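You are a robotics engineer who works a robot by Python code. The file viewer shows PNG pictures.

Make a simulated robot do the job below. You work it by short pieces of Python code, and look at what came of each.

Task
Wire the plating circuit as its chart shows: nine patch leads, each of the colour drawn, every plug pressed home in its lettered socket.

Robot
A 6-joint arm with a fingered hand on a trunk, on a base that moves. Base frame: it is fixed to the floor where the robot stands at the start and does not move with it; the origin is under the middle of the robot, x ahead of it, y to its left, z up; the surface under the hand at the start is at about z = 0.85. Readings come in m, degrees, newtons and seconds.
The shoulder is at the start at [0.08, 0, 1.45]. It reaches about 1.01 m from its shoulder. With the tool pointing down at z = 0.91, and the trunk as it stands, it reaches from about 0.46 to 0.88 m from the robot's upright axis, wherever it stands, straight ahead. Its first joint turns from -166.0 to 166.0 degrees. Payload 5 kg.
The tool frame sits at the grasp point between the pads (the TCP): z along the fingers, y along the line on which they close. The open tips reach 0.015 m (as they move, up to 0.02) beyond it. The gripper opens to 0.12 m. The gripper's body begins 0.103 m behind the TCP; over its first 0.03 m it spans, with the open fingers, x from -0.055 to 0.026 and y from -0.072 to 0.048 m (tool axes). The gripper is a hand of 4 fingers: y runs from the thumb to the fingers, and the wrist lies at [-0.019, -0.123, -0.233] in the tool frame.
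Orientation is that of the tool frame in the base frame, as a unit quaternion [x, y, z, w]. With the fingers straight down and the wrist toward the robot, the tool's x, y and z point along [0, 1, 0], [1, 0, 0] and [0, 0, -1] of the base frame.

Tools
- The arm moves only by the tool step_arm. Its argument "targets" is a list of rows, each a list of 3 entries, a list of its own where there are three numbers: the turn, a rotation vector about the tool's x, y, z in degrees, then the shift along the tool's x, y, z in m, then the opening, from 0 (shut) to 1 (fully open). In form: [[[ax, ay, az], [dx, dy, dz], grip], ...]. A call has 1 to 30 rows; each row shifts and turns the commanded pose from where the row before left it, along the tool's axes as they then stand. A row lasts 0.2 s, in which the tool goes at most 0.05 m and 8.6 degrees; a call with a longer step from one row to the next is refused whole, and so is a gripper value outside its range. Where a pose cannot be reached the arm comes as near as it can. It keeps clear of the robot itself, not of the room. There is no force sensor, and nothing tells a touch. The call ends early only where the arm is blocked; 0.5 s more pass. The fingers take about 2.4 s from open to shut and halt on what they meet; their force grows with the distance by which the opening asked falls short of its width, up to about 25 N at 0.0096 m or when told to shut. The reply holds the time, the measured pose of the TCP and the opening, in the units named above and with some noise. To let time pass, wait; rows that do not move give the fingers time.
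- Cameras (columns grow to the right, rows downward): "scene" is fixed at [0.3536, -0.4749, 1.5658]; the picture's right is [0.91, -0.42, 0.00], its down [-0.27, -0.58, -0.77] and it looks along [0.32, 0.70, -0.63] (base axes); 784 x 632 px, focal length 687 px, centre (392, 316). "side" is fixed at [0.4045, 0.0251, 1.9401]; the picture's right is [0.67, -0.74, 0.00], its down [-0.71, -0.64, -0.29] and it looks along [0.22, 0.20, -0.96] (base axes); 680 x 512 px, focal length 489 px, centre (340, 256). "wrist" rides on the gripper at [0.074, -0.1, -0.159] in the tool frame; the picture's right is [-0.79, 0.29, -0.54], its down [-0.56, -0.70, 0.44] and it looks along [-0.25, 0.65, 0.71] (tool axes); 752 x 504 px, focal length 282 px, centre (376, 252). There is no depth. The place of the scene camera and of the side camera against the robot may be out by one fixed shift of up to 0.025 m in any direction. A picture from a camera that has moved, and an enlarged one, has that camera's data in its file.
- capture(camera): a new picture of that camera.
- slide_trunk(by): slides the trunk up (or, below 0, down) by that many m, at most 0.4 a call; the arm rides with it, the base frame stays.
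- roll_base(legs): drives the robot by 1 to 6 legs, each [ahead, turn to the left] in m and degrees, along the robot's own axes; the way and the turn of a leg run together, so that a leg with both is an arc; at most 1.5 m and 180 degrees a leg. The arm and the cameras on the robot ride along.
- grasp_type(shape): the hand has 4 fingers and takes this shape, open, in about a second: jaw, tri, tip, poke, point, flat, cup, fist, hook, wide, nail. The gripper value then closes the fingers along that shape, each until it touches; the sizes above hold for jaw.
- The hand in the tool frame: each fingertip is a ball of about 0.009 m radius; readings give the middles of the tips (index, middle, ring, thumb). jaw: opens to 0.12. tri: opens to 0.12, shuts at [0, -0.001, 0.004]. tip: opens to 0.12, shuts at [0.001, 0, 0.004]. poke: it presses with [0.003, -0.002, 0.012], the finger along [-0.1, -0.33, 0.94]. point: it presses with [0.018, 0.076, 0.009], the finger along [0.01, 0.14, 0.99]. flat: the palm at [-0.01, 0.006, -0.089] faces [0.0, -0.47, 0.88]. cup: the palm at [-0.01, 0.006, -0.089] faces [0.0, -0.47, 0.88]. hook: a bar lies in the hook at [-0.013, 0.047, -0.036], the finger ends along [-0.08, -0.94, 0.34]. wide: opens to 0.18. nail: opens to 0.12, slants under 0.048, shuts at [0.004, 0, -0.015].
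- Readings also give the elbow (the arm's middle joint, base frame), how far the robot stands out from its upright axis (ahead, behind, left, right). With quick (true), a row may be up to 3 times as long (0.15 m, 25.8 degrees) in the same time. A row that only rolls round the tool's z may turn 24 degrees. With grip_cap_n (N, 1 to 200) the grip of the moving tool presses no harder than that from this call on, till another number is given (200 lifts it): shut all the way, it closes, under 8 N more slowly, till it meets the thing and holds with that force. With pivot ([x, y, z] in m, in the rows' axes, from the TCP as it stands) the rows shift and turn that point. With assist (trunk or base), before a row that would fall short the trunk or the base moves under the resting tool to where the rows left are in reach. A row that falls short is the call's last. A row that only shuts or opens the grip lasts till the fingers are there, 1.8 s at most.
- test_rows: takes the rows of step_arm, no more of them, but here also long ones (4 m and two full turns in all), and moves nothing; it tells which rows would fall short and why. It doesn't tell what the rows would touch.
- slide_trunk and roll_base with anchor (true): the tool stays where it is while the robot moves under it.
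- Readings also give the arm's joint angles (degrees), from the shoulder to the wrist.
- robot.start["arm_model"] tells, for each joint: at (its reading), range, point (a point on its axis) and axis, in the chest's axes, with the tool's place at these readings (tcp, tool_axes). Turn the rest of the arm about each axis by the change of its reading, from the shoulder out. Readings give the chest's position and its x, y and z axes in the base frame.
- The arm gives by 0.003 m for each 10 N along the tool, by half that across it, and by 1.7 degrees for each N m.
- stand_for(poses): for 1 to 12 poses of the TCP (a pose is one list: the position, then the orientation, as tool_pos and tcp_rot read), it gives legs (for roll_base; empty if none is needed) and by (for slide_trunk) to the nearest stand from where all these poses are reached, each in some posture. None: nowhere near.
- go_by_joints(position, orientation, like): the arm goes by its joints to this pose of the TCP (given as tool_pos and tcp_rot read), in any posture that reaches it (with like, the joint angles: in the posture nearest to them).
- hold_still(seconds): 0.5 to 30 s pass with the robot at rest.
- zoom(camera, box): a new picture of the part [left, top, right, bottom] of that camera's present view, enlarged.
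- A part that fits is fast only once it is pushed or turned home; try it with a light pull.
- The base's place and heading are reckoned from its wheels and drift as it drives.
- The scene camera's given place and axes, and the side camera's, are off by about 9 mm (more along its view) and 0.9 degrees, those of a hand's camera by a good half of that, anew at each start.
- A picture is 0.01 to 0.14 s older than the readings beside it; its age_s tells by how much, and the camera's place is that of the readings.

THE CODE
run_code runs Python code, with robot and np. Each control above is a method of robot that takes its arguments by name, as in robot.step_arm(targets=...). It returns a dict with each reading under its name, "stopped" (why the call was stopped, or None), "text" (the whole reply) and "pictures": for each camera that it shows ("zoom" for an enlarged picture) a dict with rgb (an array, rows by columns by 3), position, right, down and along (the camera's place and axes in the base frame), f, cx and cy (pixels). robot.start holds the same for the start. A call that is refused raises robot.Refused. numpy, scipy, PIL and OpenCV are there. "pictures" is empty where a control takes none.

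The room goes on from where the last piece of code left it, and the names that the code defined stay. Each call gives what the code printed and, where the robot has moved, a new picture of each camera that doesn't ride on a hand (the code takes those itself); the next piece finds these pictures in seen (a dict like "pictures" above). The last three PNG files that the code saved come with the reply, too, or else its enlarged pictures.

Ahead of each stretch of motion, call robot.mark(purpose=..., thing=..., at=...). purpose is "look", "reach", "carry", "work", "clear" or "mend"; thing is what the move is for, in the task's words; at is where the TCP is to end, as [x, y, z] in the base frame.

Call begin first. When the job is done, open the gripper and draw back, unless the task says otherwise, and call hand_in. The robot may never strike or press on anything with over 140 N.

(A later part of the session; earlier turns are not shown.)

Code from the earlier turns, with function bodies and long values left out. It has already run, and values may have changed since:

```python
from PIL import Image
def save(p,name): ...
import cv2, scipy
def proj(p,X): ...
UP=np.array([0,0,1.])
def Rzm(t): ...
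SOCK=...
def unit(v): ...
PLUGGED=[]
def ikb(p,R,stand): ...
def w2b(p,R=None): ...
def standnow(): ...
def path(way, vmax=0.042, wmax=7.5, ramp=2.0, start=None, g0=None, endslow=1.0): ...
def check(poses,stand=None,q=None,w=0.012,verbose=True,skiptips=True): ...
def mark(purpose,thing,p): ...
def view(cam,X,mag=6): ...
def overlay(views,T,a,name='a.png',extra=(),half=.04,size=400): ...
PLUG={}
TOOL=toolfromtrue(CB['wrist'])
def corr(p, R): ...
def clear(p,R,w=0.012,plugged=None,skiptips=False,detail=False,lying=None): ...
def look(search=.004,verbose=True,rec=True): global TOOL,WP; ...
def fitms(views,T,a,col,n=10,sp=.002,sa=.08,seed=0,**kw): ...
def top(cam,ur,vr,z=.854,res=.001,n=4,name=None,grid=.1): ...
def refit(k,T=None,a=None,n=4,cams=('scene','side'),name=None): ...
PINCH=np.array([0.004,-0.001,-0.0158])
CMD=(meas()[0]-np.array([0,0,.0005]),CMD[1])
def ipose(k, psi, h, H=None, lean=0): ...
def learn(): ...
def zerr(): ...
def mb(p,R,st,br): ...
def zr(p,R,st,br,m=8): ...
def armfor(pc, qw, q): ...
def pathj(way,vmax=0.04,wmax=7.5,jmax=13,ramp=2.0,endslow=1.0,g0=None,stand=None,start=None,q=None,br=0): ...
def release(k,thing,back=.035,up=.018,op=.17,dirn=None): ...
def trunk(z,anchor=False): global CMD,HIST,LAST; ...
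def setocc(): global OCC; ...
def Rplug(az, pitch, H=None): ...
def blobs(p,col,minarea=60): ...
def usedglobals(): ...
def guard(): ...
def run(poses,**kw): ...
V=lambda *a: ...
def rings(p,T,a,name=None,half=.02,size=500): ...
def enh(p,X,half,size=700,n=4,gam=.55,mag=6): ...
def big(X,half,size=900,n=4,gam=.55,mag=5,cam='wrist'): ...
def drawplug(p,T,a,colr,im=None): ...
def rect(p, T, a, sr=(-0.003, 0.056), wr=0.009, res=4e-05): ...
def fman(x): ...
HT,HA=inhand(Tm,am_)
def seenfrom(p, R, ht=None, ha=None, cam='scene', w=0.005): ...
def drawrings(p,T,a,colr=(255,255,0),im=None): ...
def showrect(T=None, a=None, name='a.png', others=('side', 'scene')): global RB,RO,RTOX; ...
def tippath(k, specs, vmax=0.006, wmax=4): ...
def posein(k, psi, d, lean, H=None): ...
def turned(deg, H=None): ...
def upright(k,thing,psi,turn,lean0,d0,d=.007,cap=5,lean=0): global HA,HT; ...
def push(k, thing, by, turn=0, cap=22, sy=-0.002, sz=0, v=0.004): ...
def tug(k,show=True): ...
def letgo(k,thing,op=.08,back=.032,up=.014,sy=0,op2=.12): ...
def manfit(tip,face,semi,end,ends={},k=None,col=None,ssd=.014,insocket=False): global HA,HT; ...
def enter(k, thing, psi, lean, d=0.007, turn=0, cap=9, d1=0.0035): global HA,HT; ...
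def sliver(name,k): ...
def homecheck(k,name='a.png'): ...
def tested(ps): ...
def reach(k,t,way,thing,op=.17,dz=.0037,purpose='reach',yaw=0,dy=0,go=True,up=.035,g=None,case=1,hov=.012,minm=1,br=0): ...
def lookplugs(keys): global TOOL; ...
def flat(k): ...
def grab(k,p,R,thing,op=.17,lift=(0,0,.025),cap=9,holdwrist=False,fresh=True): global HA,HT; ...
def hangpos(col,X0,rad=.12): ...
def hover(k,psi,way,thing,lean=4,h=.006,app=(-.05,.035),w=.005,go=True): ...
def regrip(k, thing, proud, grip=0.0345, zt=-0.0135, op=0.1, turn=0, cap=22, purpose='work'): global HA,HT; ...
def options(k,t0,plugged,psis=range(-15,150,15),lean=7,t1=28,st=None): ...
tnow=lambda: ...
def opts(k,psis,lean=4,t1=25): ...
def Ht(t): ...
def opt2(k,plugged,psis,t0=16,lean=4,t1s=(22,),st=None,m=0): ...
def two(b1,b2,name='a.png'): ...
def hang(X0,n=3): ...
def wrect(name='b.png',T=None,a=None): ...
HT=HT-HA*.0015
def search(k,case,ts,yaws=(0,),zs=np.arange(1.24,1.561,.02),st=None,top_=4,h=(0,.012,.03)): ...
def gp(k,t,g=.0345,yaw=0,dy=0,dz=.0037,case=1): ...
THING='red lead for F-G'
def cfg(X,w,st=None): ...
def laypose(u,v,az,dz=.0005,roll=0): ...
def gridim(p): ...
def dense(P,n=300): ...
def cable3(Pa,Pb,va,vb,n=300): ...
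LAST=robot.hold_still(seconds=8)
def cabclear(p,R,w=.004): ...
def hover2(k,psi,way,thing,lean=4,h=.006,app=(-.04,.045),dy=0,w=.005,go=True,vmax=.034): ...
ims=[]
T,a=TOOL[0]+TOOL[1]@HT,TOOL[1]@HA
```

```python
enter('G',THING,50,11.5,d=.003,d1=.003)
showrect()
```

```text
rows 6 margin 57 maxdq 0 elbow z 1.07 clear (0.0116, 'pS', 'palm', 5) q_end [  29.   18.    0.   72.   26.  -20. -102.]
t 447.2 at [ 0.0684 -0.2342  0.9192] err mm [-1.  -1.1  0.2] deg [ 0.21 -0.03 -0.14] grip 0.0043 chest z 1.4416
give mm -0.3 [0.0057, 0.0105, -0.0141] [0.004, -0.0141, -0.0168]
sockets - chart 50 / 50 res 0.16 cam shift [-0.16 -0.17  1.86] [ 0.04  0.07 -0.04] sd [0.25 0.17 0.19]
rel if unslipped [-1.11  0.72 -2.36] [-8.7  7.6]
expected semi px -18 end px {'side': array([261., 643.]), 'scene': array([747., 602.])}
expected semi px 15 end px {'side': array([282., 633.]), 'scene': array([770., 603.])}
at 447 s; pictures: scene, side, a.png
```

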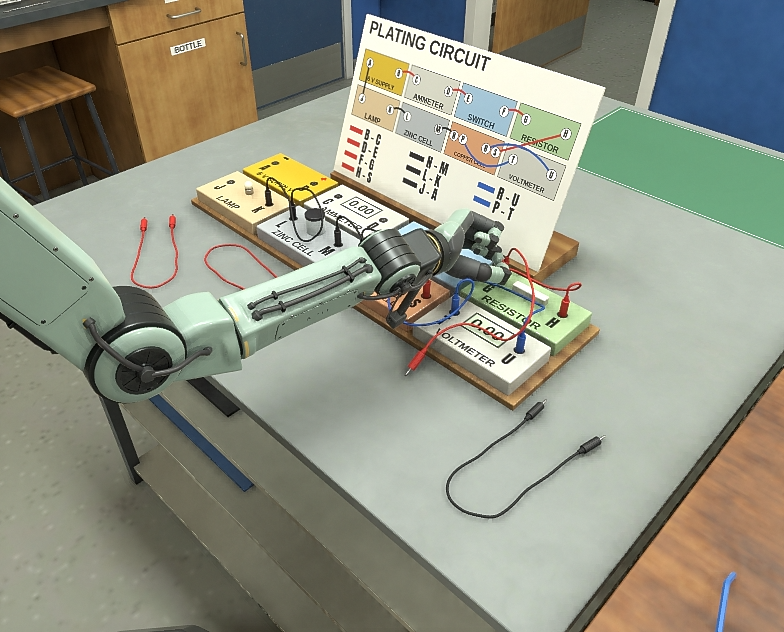

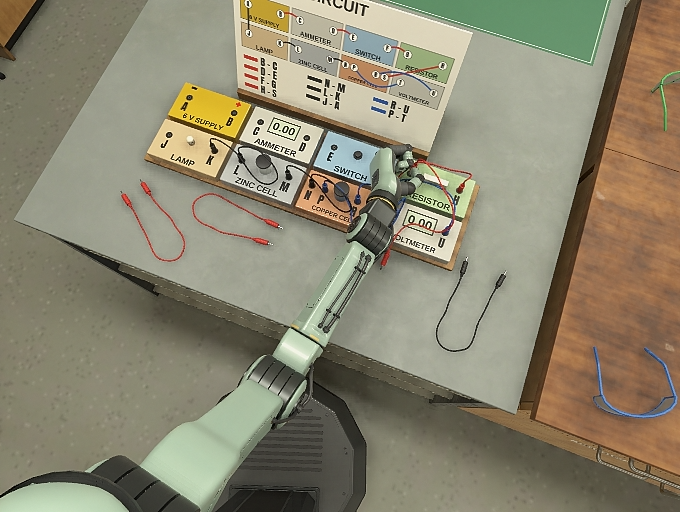

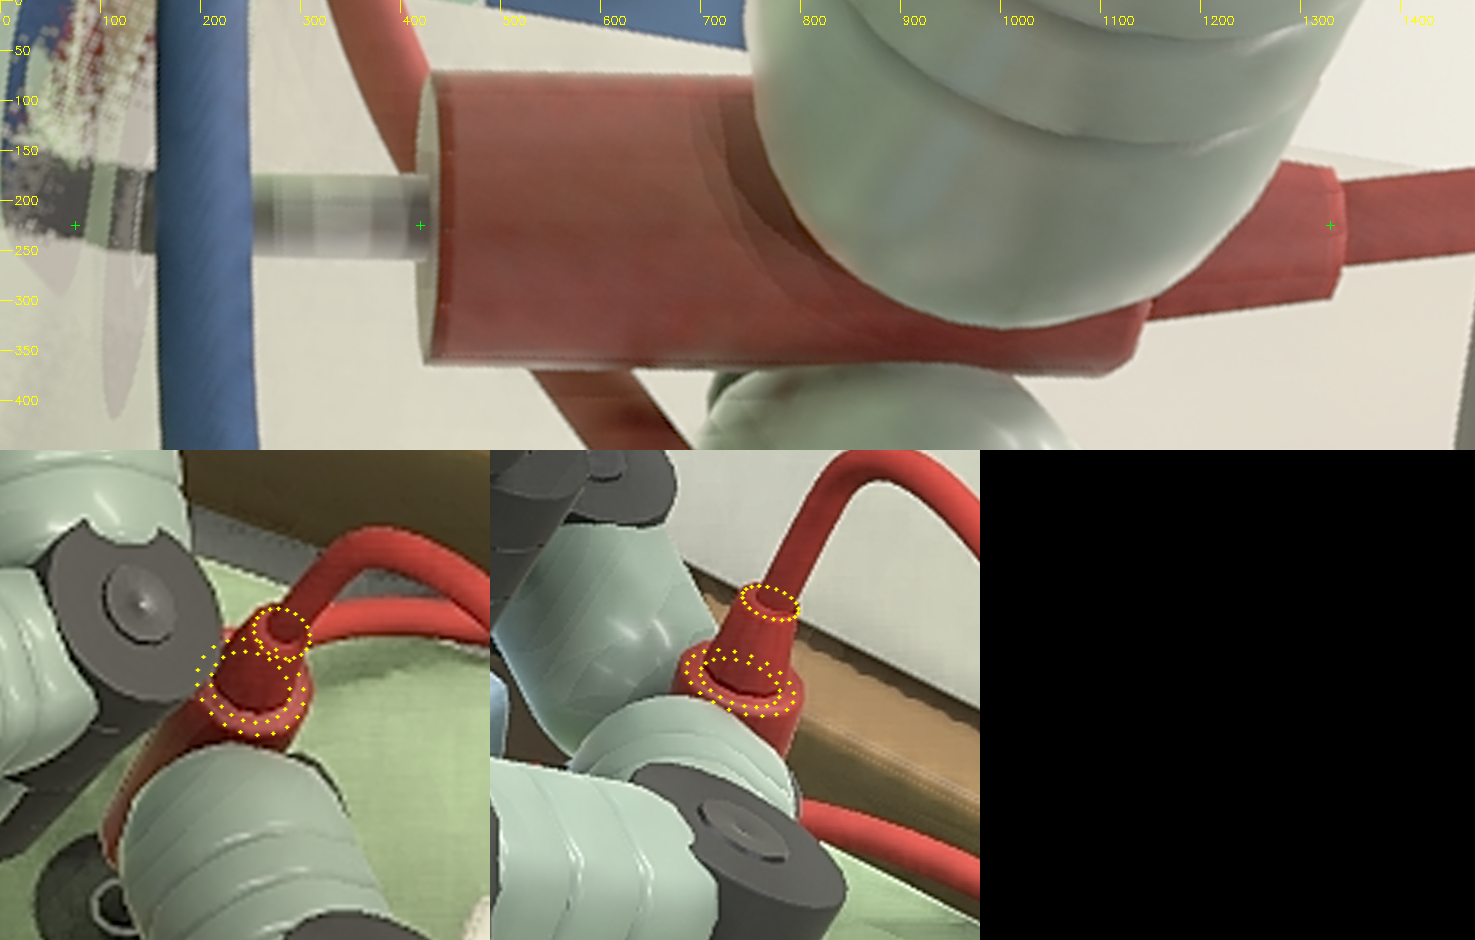

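```python
def standup(k,thing,psi,lean,turn,d1=.0035,d=.006,cap=9):
    global HT,HA
    z0=zerr();w=[corr(*posein(k,psi,d1+(d-d1)*fd,lean*(1-fl),turned(turn*ft)))+(0,) for fd,fl,ft in((.15,.15,.12),(.55,.6,.55),(1,1,1))]
    ps=path(w,vmax=.0032,wmax=2.5);mm,_,cl,_=check(ps,w=.004);assert mm>1 and cl[0]>0
    mark('work',thing,ps[-1][0]);r=run(ps,grip_cap_n=cap);print('give mm %.1f'%((zerr()-z0)*1e3),r['fingertips'][0],r['fingertips'][3])
    HT,HA=turned(turn);look();T,a=TOOL[0]+TOOL[1]@HT,TOOL[1]@HA;print('rel if unslipped',np.round((T-SOCK[k])*1e3,2),np.round(np.degrees(a[:2]),1));showrect(SOCK[k]-UP*.0138,-UP)
standup('G',THING,50,11.5,15)
```

```text
rows 5 margin 57 maxdq 2 elbow z 1.07 clear (0.0105, 'pS', 'palm', 1) q_end [ 29.  18.   0.  74.  25. -24. -99.]
t 448.6 at [ 0.0648 -0.2301  0.9162] err mm [-0.4 -0.9  0.8] deg [0.06 0.21 0.12] grip 0.0025 chest z 1.4416
give mm 0.5 [0.0055, 0.0094, -0.0144] [0.0021, -0.0139, -0.0164]
sockets - chart 51 / 52 res 0.13 cam shift [-0.02 -0.02  0.34] [-0.05  0.   -0.07] sd [0.25 0.17 0.2 ]
rel if unslipped [ 0.5  -0.26 -6.21] [-0.2 -0.1]
expected semi px -24 end px {'side': array([261., 643.]), 'scene': array([747., 602.])}
at 449 s; pictures: scene, side, a.png
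```

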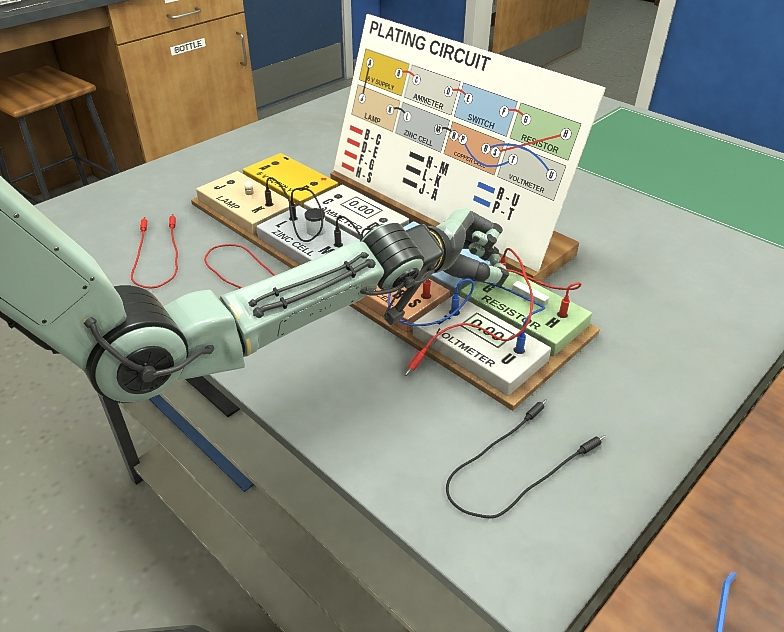

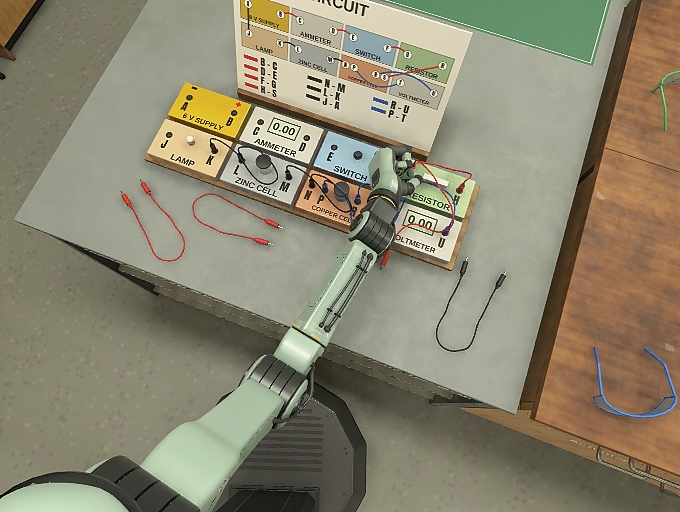

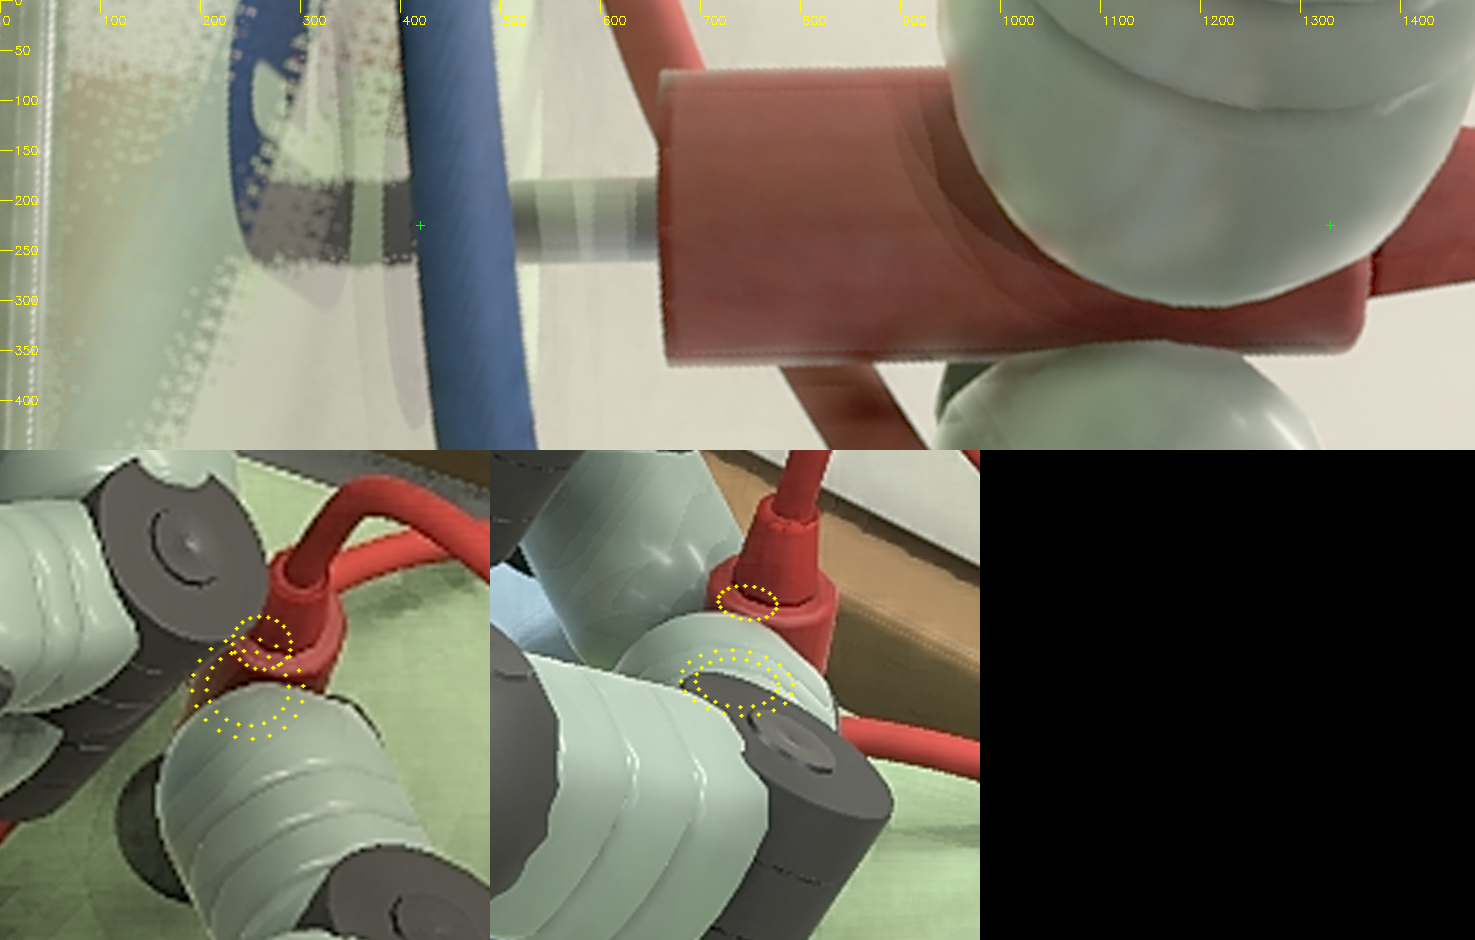

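```python
T,a=manfit(None,(662,217),-4,None,{'side':(300,572),'scene':(788,510)},k='G',insocket=True)
psi=50;y=V(np.cos(np.radians(psi)),np.sin(np.radians(psi)),0);zz=np.cross(-UP,y);print('top offset along y,z mm',-a@y*33,-a@zz*33,LAST['fingertips'])
```

```text
res max 0.8 [] in hand [ 0.032  -0.0036  0.0042] [ 0.9176 -0.0504  0.3942] t=23.2 tips [13.2 14. ] sd [0.4 0.2 0.2] ('rel', array([-0.47, -0.06, -4.16]), 'lean', array([-4.1,  1.3]))
top offset along y,z mm 0.9359598991120766 2.2973018551142617 [[0.0055, 0.0094, -0.0144], [-0.0111, -0.0025, -0.0687], [-0.0334, -0.0054, -0.0778], [0.0021, -0.0139, -0.0164]]
at 449 s; pictures: none, as the robot has not moved
```

```python
push('G',THING,.016,turn=2.5,sy=-.0015,sz=-.002)
look();showrect(SOCK['G']-UP*.0138,-UP)
```

```text
rows 7 margin 56 maxdq 1 elbow z 1.07 clear (0.0035, 'pS', 'palm', 6) q_end [ 29.  18.   0.  71.  27. -25. -99.]
cam []
t 450.2 at [ 0.0633 -0.2291  0.905 ] err mm [ 0.7 -0.1  6. ] deg [-0.23 -0.33 -0.19] grip 0.0005 chest z 1.4405
give mm 5.2 [0.0052, 0.01, -0.0125] [0.0011, -0.0132, -0.0149]
sockets - chart 48 / 49 res 0.19 cam shift [-0.75  0.13  1.57] [-0.01 -0.13 -0.04] sd [0.28 0.17 0.21]
expected semi px -19 end px {'side': array([261., 643.]), 'scene': array([747., 602.])}
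at 450 s; pictures: scene, side, a.png
```

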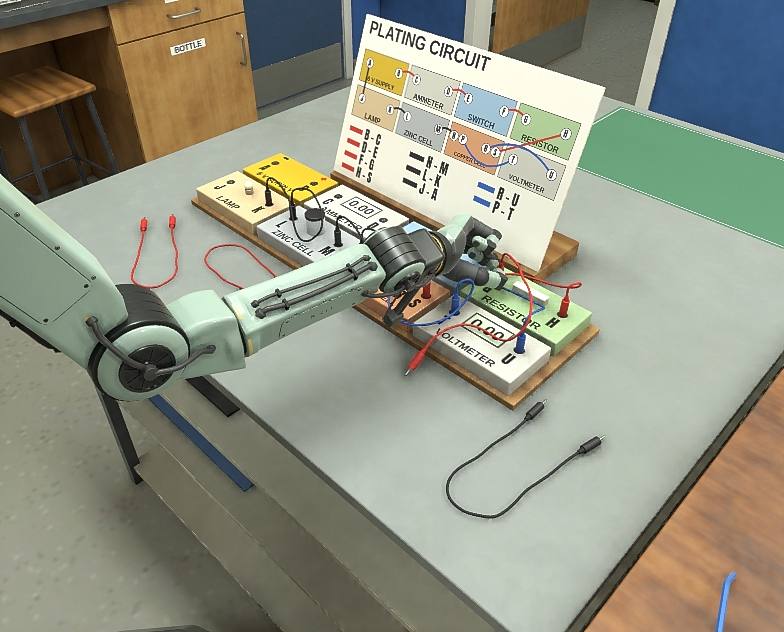

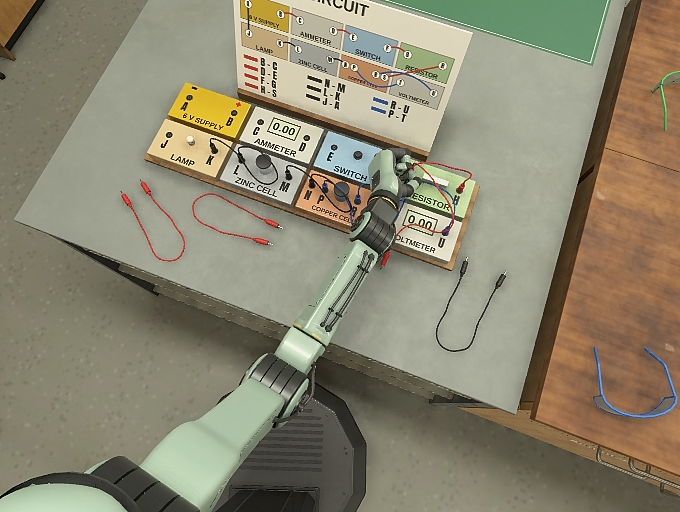

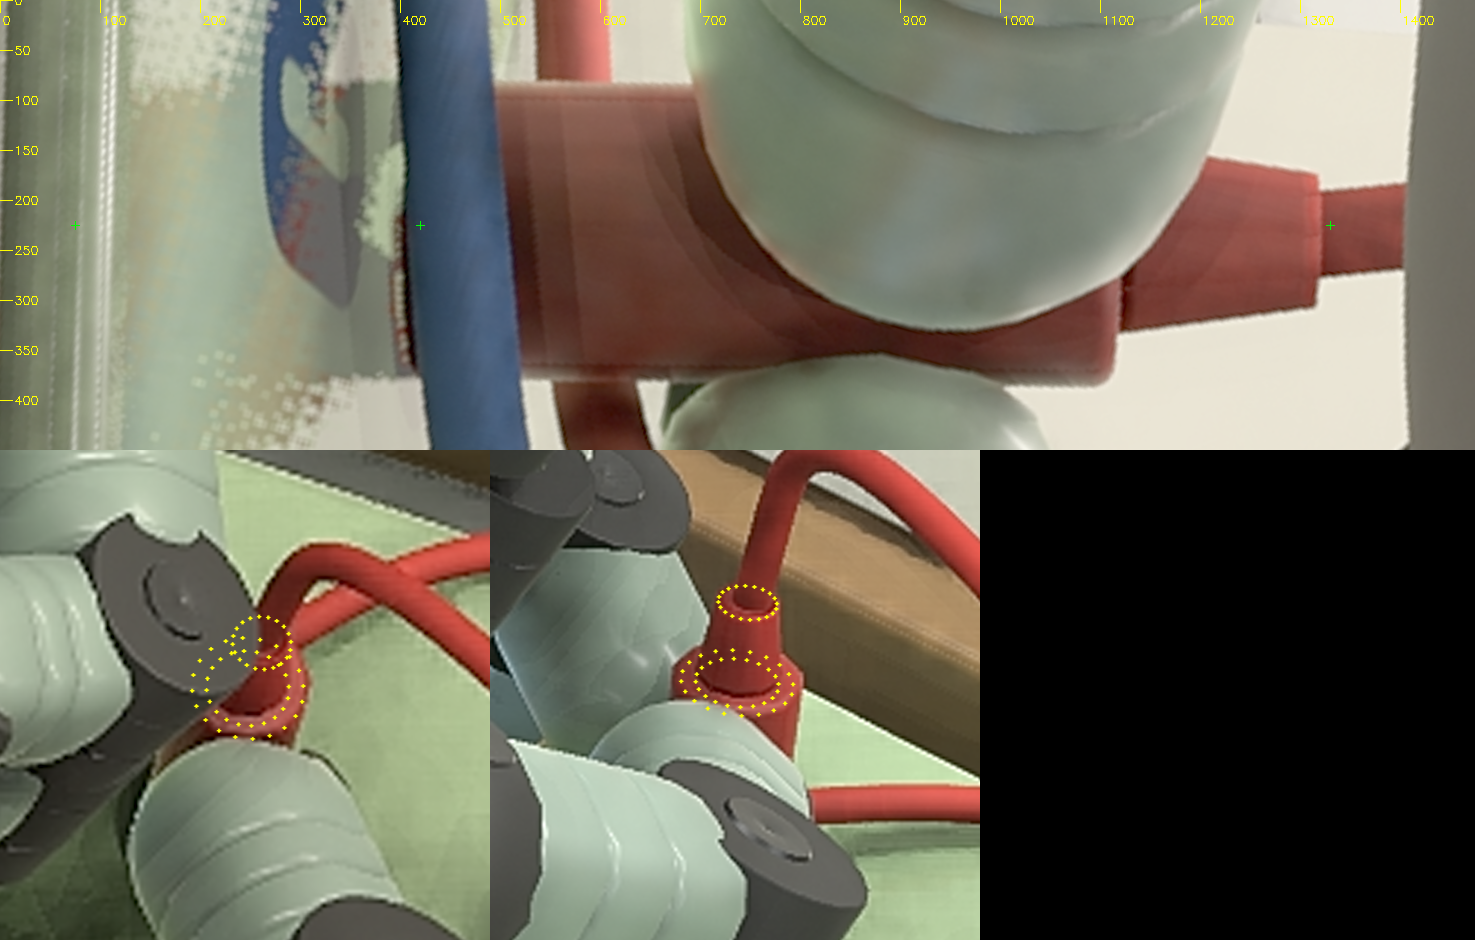

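```python
tug('G',show=False);homecheck('G')
OCC=None;b_=top('scene',(-.28,-.03),(-.4,-.1),res=.0005,grid=.05);c_=top('side',(-.28,-.03),(-.4,-.1),res=.0005,grid=.05)
Image.fromarray(np.hstack([b_,c_])).save('b.png')
```

```text
t 451.4 at [ 0.0619 -0.2288  0.9051] err mm [-0.7  0.2 -0.7] deg [ 0.06 -0.03 -0.12] grip 0.0 chest z 1.4414
hand rose mm 0.1 [0.0052, 0.01, -0.0125] [0.0022, -0.0124, -0.0153]
sockets - chart 52 / 52 res 0.15 cam shift [-0.03  1.1   0.8 ] [ 0.01 -0.03 -0.05] sd [0.26 0.17 0.19]
expected semi px -21 end px {}
at 451 s; pictures: scene, side, a.png, b.png
```

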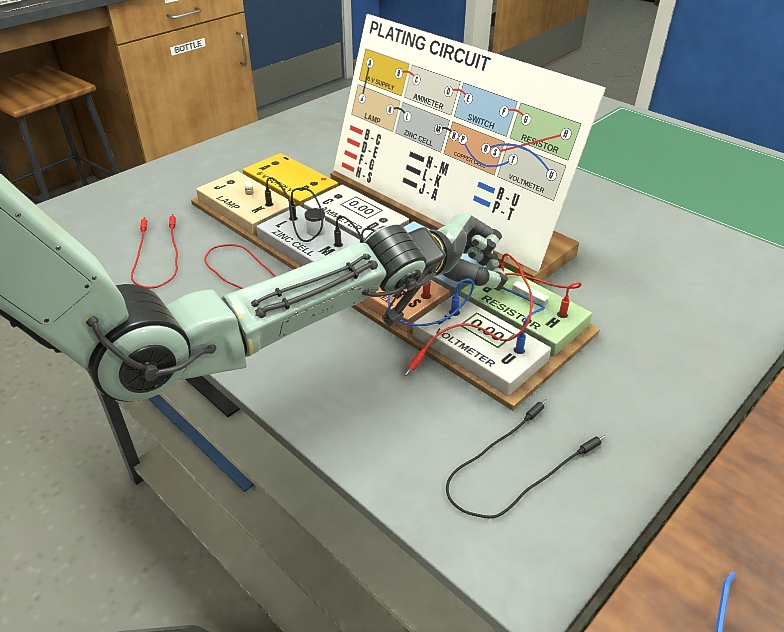

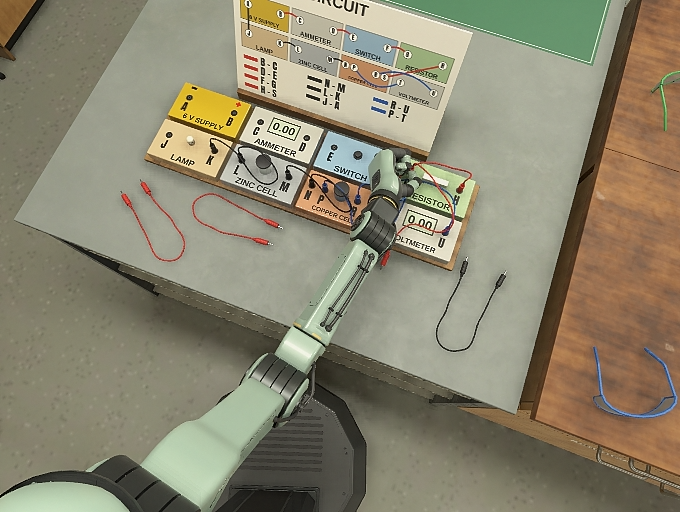

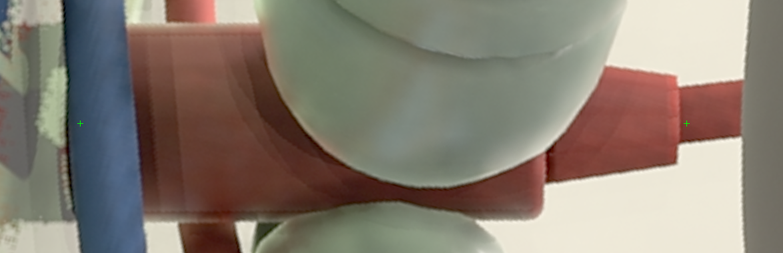

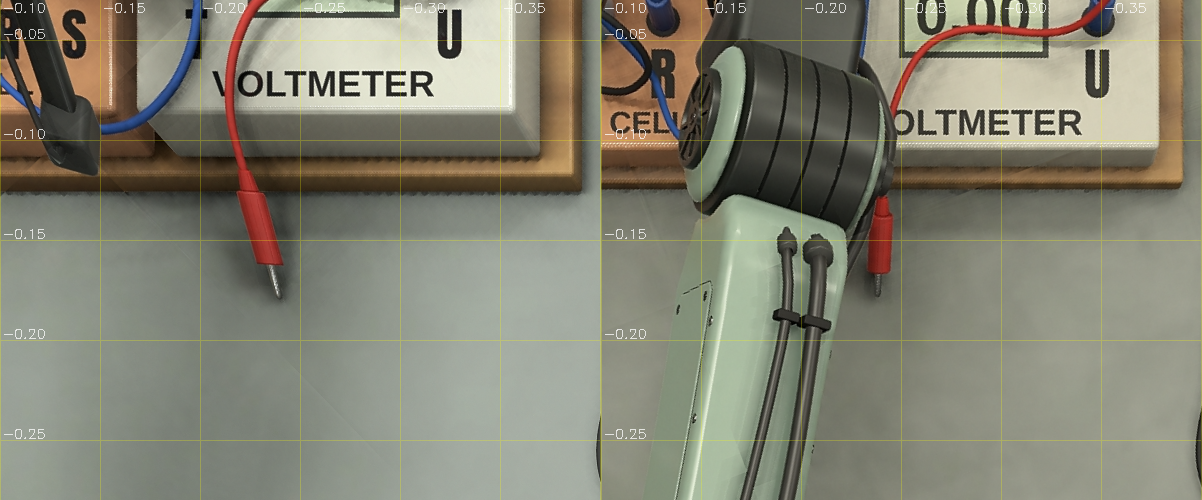

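```python
cp,cR=w2b(*CMD);y=unit(np.r_[cR[:2,1],0]);hd=-np.cross(-UP,y)
for b_,u_ in((0,0),(.008,.008),(.016,.018),(.028,.035)):
    print(b_,u_,clear(cp+hd*b_+UP*u_,cR,.011,detail=True)[:2],{n:(float(v[0]) if isinstance(v,tuple) else float(v)) for n,v in cabclear(cp+hd*b_+UP*u_,cR,.011).items() if 'plug' not in n})
setocc();T,a=V(-.178,-.238,.8525),unit(V(-.86,-.08,-.5))
vs=[view(c,T-a*.02,6) for c in('scene','side')];T,a=fitms(vs,T,a,'R',n=8,flat=False,prior=(.01,.3));overlay(vs,T,a,'a.png',half=.035,size=350);PLUG['R4a']=(T,a)
def gfree(k,t,g=.0345,dz=.0032,yaw=0,case=1):
    T,a=PLUG[k];a=Rzm(np.radians(yaw))@a;dn=unit(-UP+a*a[2]);t=np.radians(t);z=a*np.sin(t)+dn*np.cos(t);xx=case*(a*np.cos(t)-dn*np.sin(t))
    R=np.stack([xx,np.cross(z,xx),z],1);C=T-PLUG[k][1]*g-dn*dz;return C-R@PINCH,R
st=standnow()
for t in(5,10,15,20):
    p,R=gfree('R4a',t);so=ikb(p,R,tuple(st[:3])+(1.54,))
    print(t,zr(p,R,st,0),np.round(np.degrees(so[0])) if so else None,clear(p,R,.02,detail=True)[:3],{n:(float(v[0]) if isinstance(v,tuple) else float(v)) for n,v in cabclear(p,R,.02).items() if 'plug' not in n})
```

```text
0 0 [(0.0095, 'pS', 'palm'), (0.0106, 'mod', 'index')] {'SH:middle': -0.3, 'SH:palm': -10.1, 'SH:index': 2.6, 'TP:thumb': 1.0}
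0.008 0.008 [(0.0153, 'pS', 'palm'), (0.0178, 'pT', 'thumb')] {'SH:palm': -5.1, 'SH:index': 0.1, 'TP:thumb': -0.6}
0.016 0.018 [(0.019, 'pT', 'thumb'), (0.0243, 'pS', 'palm')] {'SH:thumb': 2.8, 'SH:index': 2.2, 'TP:thumb': 1.2}
0.028 0.035 [(0.027, 'pT', 'thumb'), (0.039, 'pR', 'palm')] {}
energy [np.float64(75.1), np.float64(75.1), np.float64(74.9), np.float64(74.9), np.float64(74.8)] tip spread mm [0.02 0.01 0.04]
plug tip [-0.1775 -0.238   0.8515] axis [-0.8106  0.0514 -0.5833] inl [54, 39] sd mm [0.04 0.03 0.06]
5 130-156 [  50.   16.    0.   66.   47.  -79. -135.] [(0.0143, 'table', 'index'), (0.0224, 'mod', 'ring'), (0.0234, 'board', 'index')] {}
10 134-156 [  49.   18.    0.   64.   44.  -81. -131.] [(0.0143, 'table', 'index'), (0.0186, 'mod', 'ring'), (0.0235, 'board', 'thumb')] {}
15 136-156 [  48.   21.    0.   61.   42.  -84. -127.] [(0.0144, 'table', 'index'), (0.0147, 'mod', 'ring'), (0.0233, 'board', 'thumb')] {}
20 138-156 [  47.   24.    0.   57.   40.  -86. -124.] [(0.0108, 'mod', 'ring'), (0.0144, 'table', 'index'), (0.0232, 'board', 'thumb')] {'TP:ring': 2.7}
at 451 s; pictures: a.png
```

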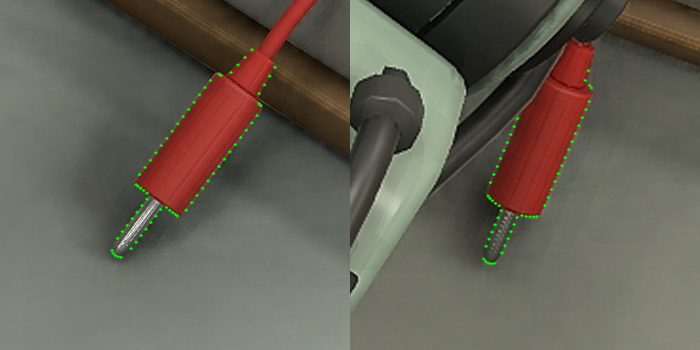

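```python
letgo('G',THING,op=.09,back=.026,up=.036,op2=.13);PLUGGED.append('G')
OCC=None;setocc()
T,a=PLUG['R4a'];vs=[view(c,T-a*.02,6) for c in('scene','side')];PLUG['R4a']=fitms(vs,T,a,'R',n=4,flat=False,prior=(.01,.3));overlay(vs,*PLUG['R4a'],'a.png',half=.035,size=350)
p,R=gfree('R4a',19)
way=[(V(-.01,-.21,.985),None,.15),(V(-.115,-.23,.975),None,.18),(p-R[:,2]*.045,R,.18),(p-R[:,2]*.016,R,.18)]
ps=pathj(way,endslow=2);check(ps)
for i,(a_,b_,g_) in enumerate(ps): print(i,np.round(a_,3),clear(a_,b_,.02,lying=PLUG),{n:(float(v[0]) if isinstance(v,tuple) else float(v)) for n,v in cabclear(a_,b_,.02).items() if 'plug' not in n})
```

```text
rows 5 margin 59 maxdq 4 elbow z 1.06 clear (0.011, 'pS', 'palm', 0) q_end [ 28.  15.   0.  84.  17. -33. -89.]
t 453.3 at [ 0.0428 -0.2119  0.9419] err mm [0.2 0.4 0.1] deg [-0.11  0.19 -0.15] grip 0.0145 chest z 1.4415
energy [np.float64(74.5), np.float64(74.4), np.float64(74.3), np.float64(74.2), np.float64(74.2)] tip spread mm [0.07 0.03 0.07]
plug tip [-0.1773 -0.2379  0.8513] axis [-0.8003  0.0554 -0.597 ] inl [53, 47] sd mm [0.04 0.02 0.06]
rows 13 margin 11 maxdq 11 elbow z 1.04 clear (0.0281, 'mod', 'ring', 12) q_end [  47.   20.    0.   82.   41. -101. -112.]
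0 [ 0.037 -0.212  0.949] (0.0327, 'pT', 'thumb') {}
1 [ 0.02 -0.21  0.97] (0.0426, 'pT', 'thumb') {}
2 [-0.014 -0.21   0.985] (0.0509, 'pT', 'thumb') {}
3 [-0.051 -0.215  0.983] (0.0479, 'pS', 'index') {}
4 [-0.088 -0.224  0.98 ] (0.0555, 'pS', 'index') {}
5 [-0.117 -0.23   0.974] (0.0738, 'pT', 'index') {}
6 [-0.132 -0.233  0.962] (0.0776, 'mod', 'index') {}
7 [-0.143 -0.235  0.946] (0.0698, 'R4a', 'index') {}
8 [-0.151 -0.237  0.929] (0.0555, 'R4a', 'index') {}
9 [-0.156 -0.238  0.913] (0.0423, 'R4a', 'index') {}
10 [-0.155 -0.239  0.893] (0.0256, 'R4a', 'index') {}
11 [-0.15  -0.239  0.88 ] (0.0137, 'R4a', 'index') {}
12 [-0.148 -0.239  0.876] (0.0098, 'R4a', 'index') {}
at 453 s; pictures: scene, side, a.png
```

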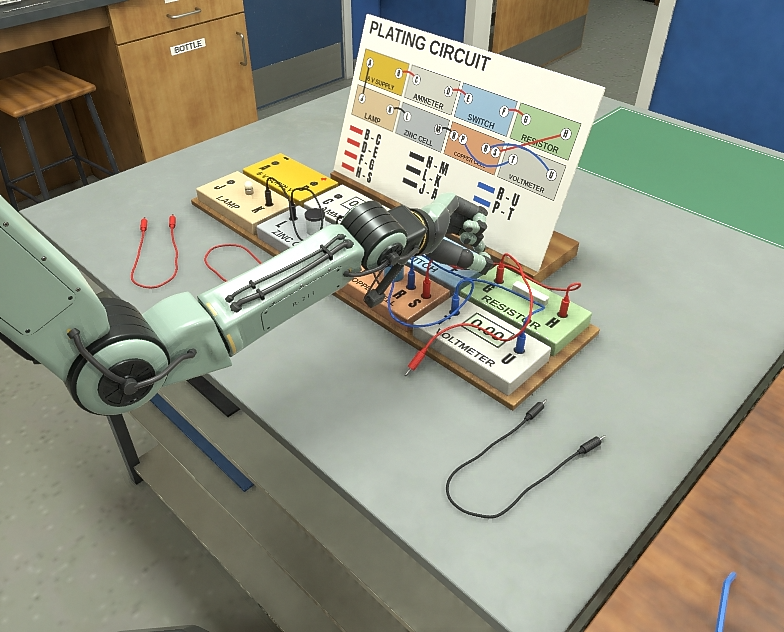

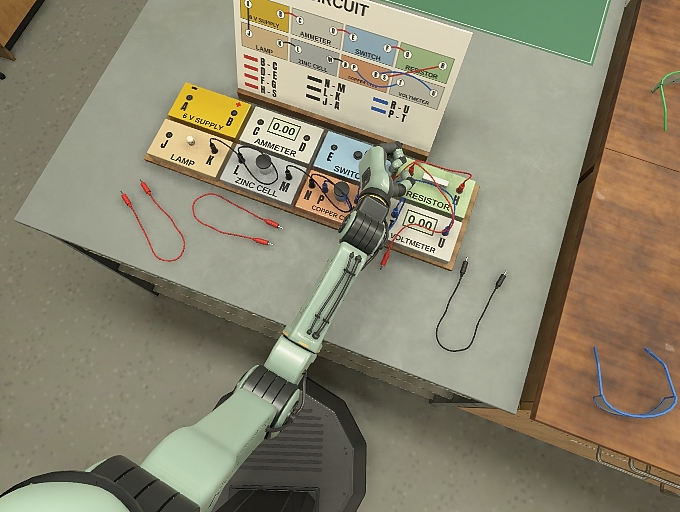

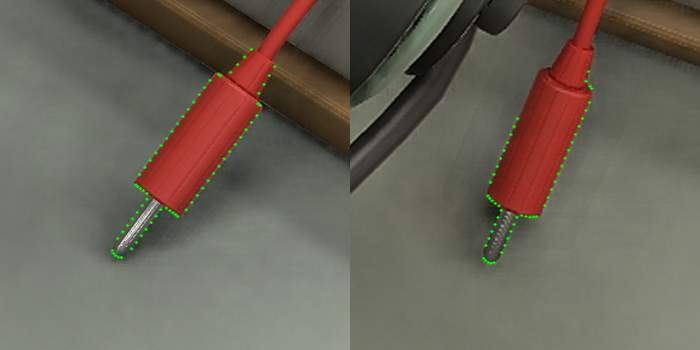

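```python
mark('reach',THING,p);run(ps);learn();look();setocc()
T,a=PLUG['R4a'];vs=[view(c,T-a*.02,4 if c=='wrist' else 6) for c in('wrist','scene','side')];PLUG['R4a']=fitms(vs,T,a,'R',n=5,flat=False,prior=(.01,.3));overlay(vs,*PLUG['R4a'],'a.png',half=.035,size=350);save(WP,'b.png')
```

```text
t 456.2 at [-0.1475 -0.2388  0.8762] err mm [0.2 0.1 0.3] deg [0.08 0.44 0.03] grip 0.0218 chest z 1.4415
sockets - chart 19 / 19 res 0.22 cam shift [-0.11  0.78  0.6 ] [ 0.08 -0.03 -0.01] sd [1.81 1.6  1.96]
energy [np.float64(30.1), np.float64(29.9), np.float64(29.5), np.float64(27.9), np.float64(27.7)] tip spread mm [0.14 0.12 0.04]
plug tip [-0.1761 -0.2373  0.8493] axis [-0.8627 -0.0023 -0.5057] inl [49, 2, 4] sd mm [0.22 0.19 0.26]
at 456 s; pictures: scene, side, a.png, b.png
```

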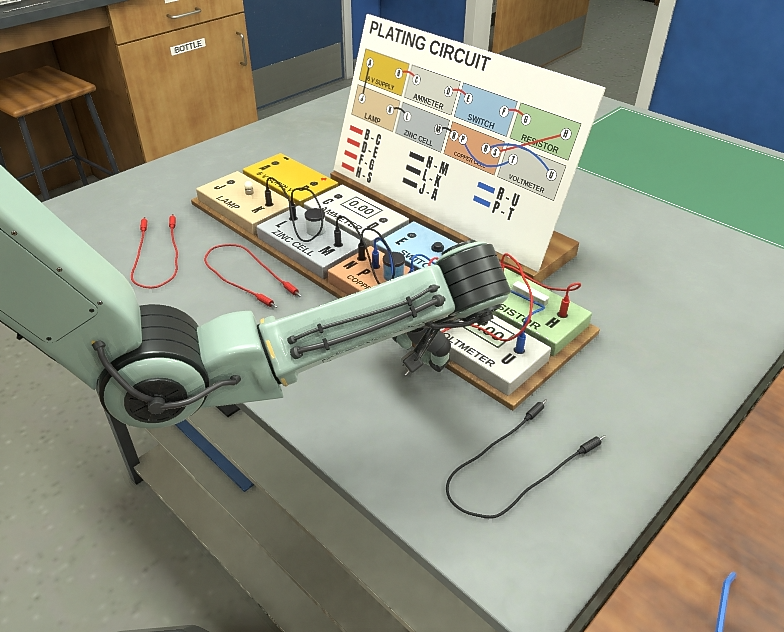

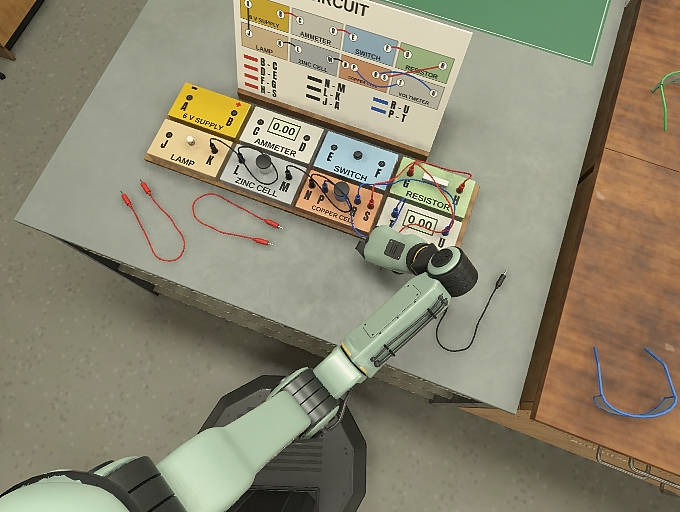

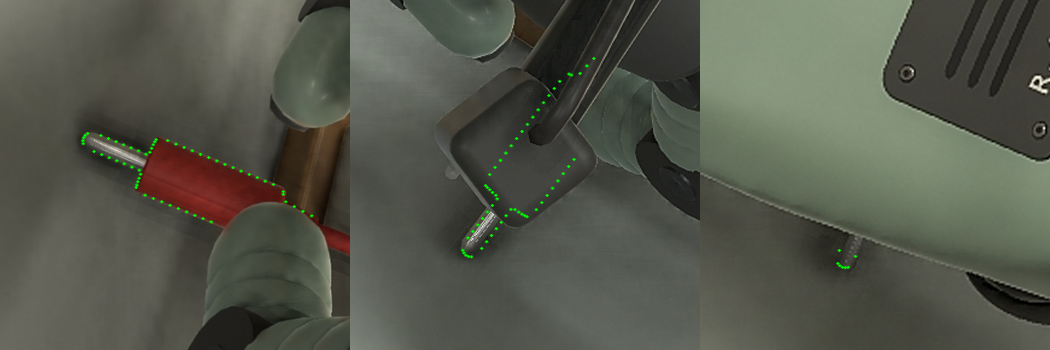

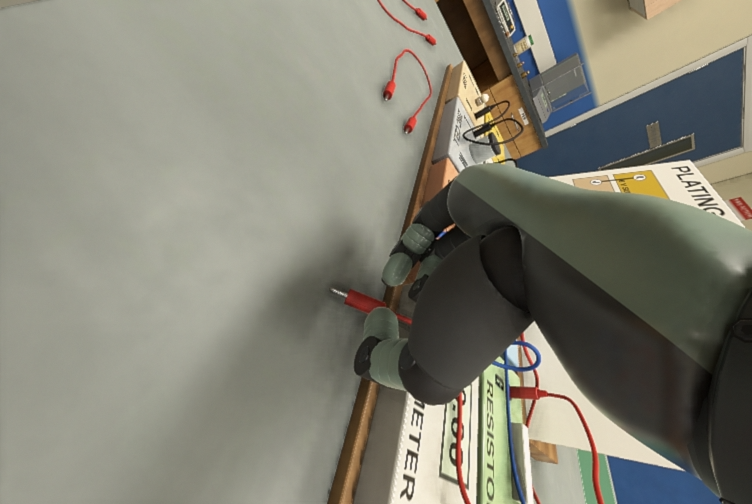

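```python
PLUG['R4a']=(V(-.1773,-.2379,.8514),unit(V(-.803,.054,-.593)))
OCC=None;refit('R2a');refit('R2b')
lookplugs(['R4a','R2a','R2b'])
print('tool seen - cmd',np.round((TOOL[0]-w2b(*CMD)[0])*1e3,2))
T,a=PLUG['R4a'];overlay([view('wrist',T-a*.02,4)],T,a,'a.png',half=.035,size=600)
```

```text
R2a energy [np.float64(81.9), np.float64(81.4), np.float64(80.9), np.float64(80.9), np.float64(80.9)] tip spread mm [0.03 0.   0.05]
plug tip [-0.1663  0.0067  0.8565] axis [-0.0833 -0.9965  0.0066] inl [59, 43] sd mm [0.04 0.04 0.07]
R2b energy [np.float64(80.5), np.float64(80.3), np.float64(80.2), np.float64(79.9), np.float64(79.5)] tip spread mm [0.02 0.02 0.07]
plug tip [-0.2111  0.0122  0.8564] axis [ 0.0709 -0.9975  0.0025] inl [54, 45] sd mm [0.04 0.04 0.06]
by plugs {'R4a': 57, 'R2a': 61, 'R2b': 61} cam shift [-0.17  0.19  1.02] [-0.02 -0.    0.03]
tool seen - cmd [ 0.04  0.14 -0.43]
at 456 s; pictures: a.png
```

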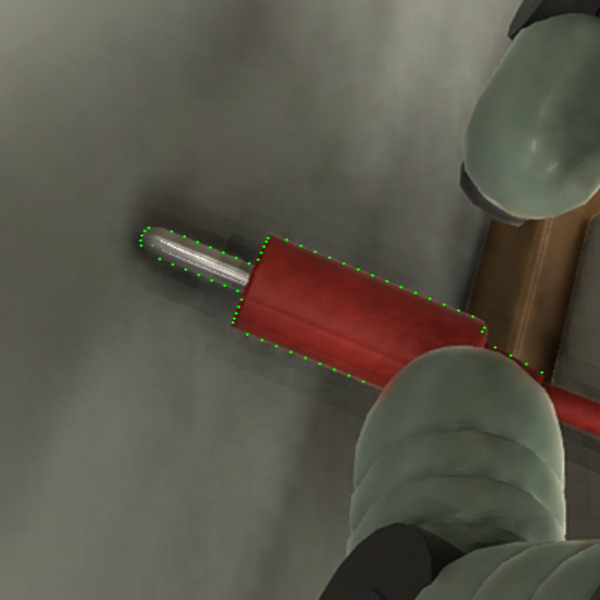

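```python
p,R=gfree('R4a',19,dz=.0032)
mark('reach',THING,p)
grab('R4a',p,R,THING,op=.18,lift=(0,0,.03),fresh=False,holdwrist=True)
```

```text
corr mm [-0.  -0.1  0.4]
t 458.9 at [-0.1432 -0.2396  0.8606] err mm [-0.3 -0.2 -0.4] deg [ 0.09  0.01 -0.09] grip 0.0041 chest z 1.4415
[0.005, 0.0092, -0.0144] [0.0038, -0.0155, -0.017] tips z [0.8727 0.8756]
t 460.4 at [-0.1432 -0.2389  0.8912] err mm [-0.2  0.5  0.2] deg [ 0.14 -0.03  0.08] grip 0.0028 chest z 1.4415
[0.005, 0.0094, -0.0136] [0.0028, -0.0153, -0.0162]
sockets - chart 6 / 6 res 0.23 cam shift [-0.33  0.15  0.74] [0.05 0.02 0.02] sd [1.01 0.9  1.86]
expected semi px -0 end px {'side': array([282., 597.]), 'scene': array([796., 599.])}
at 460 s; pictures: scene, side, a.png
```

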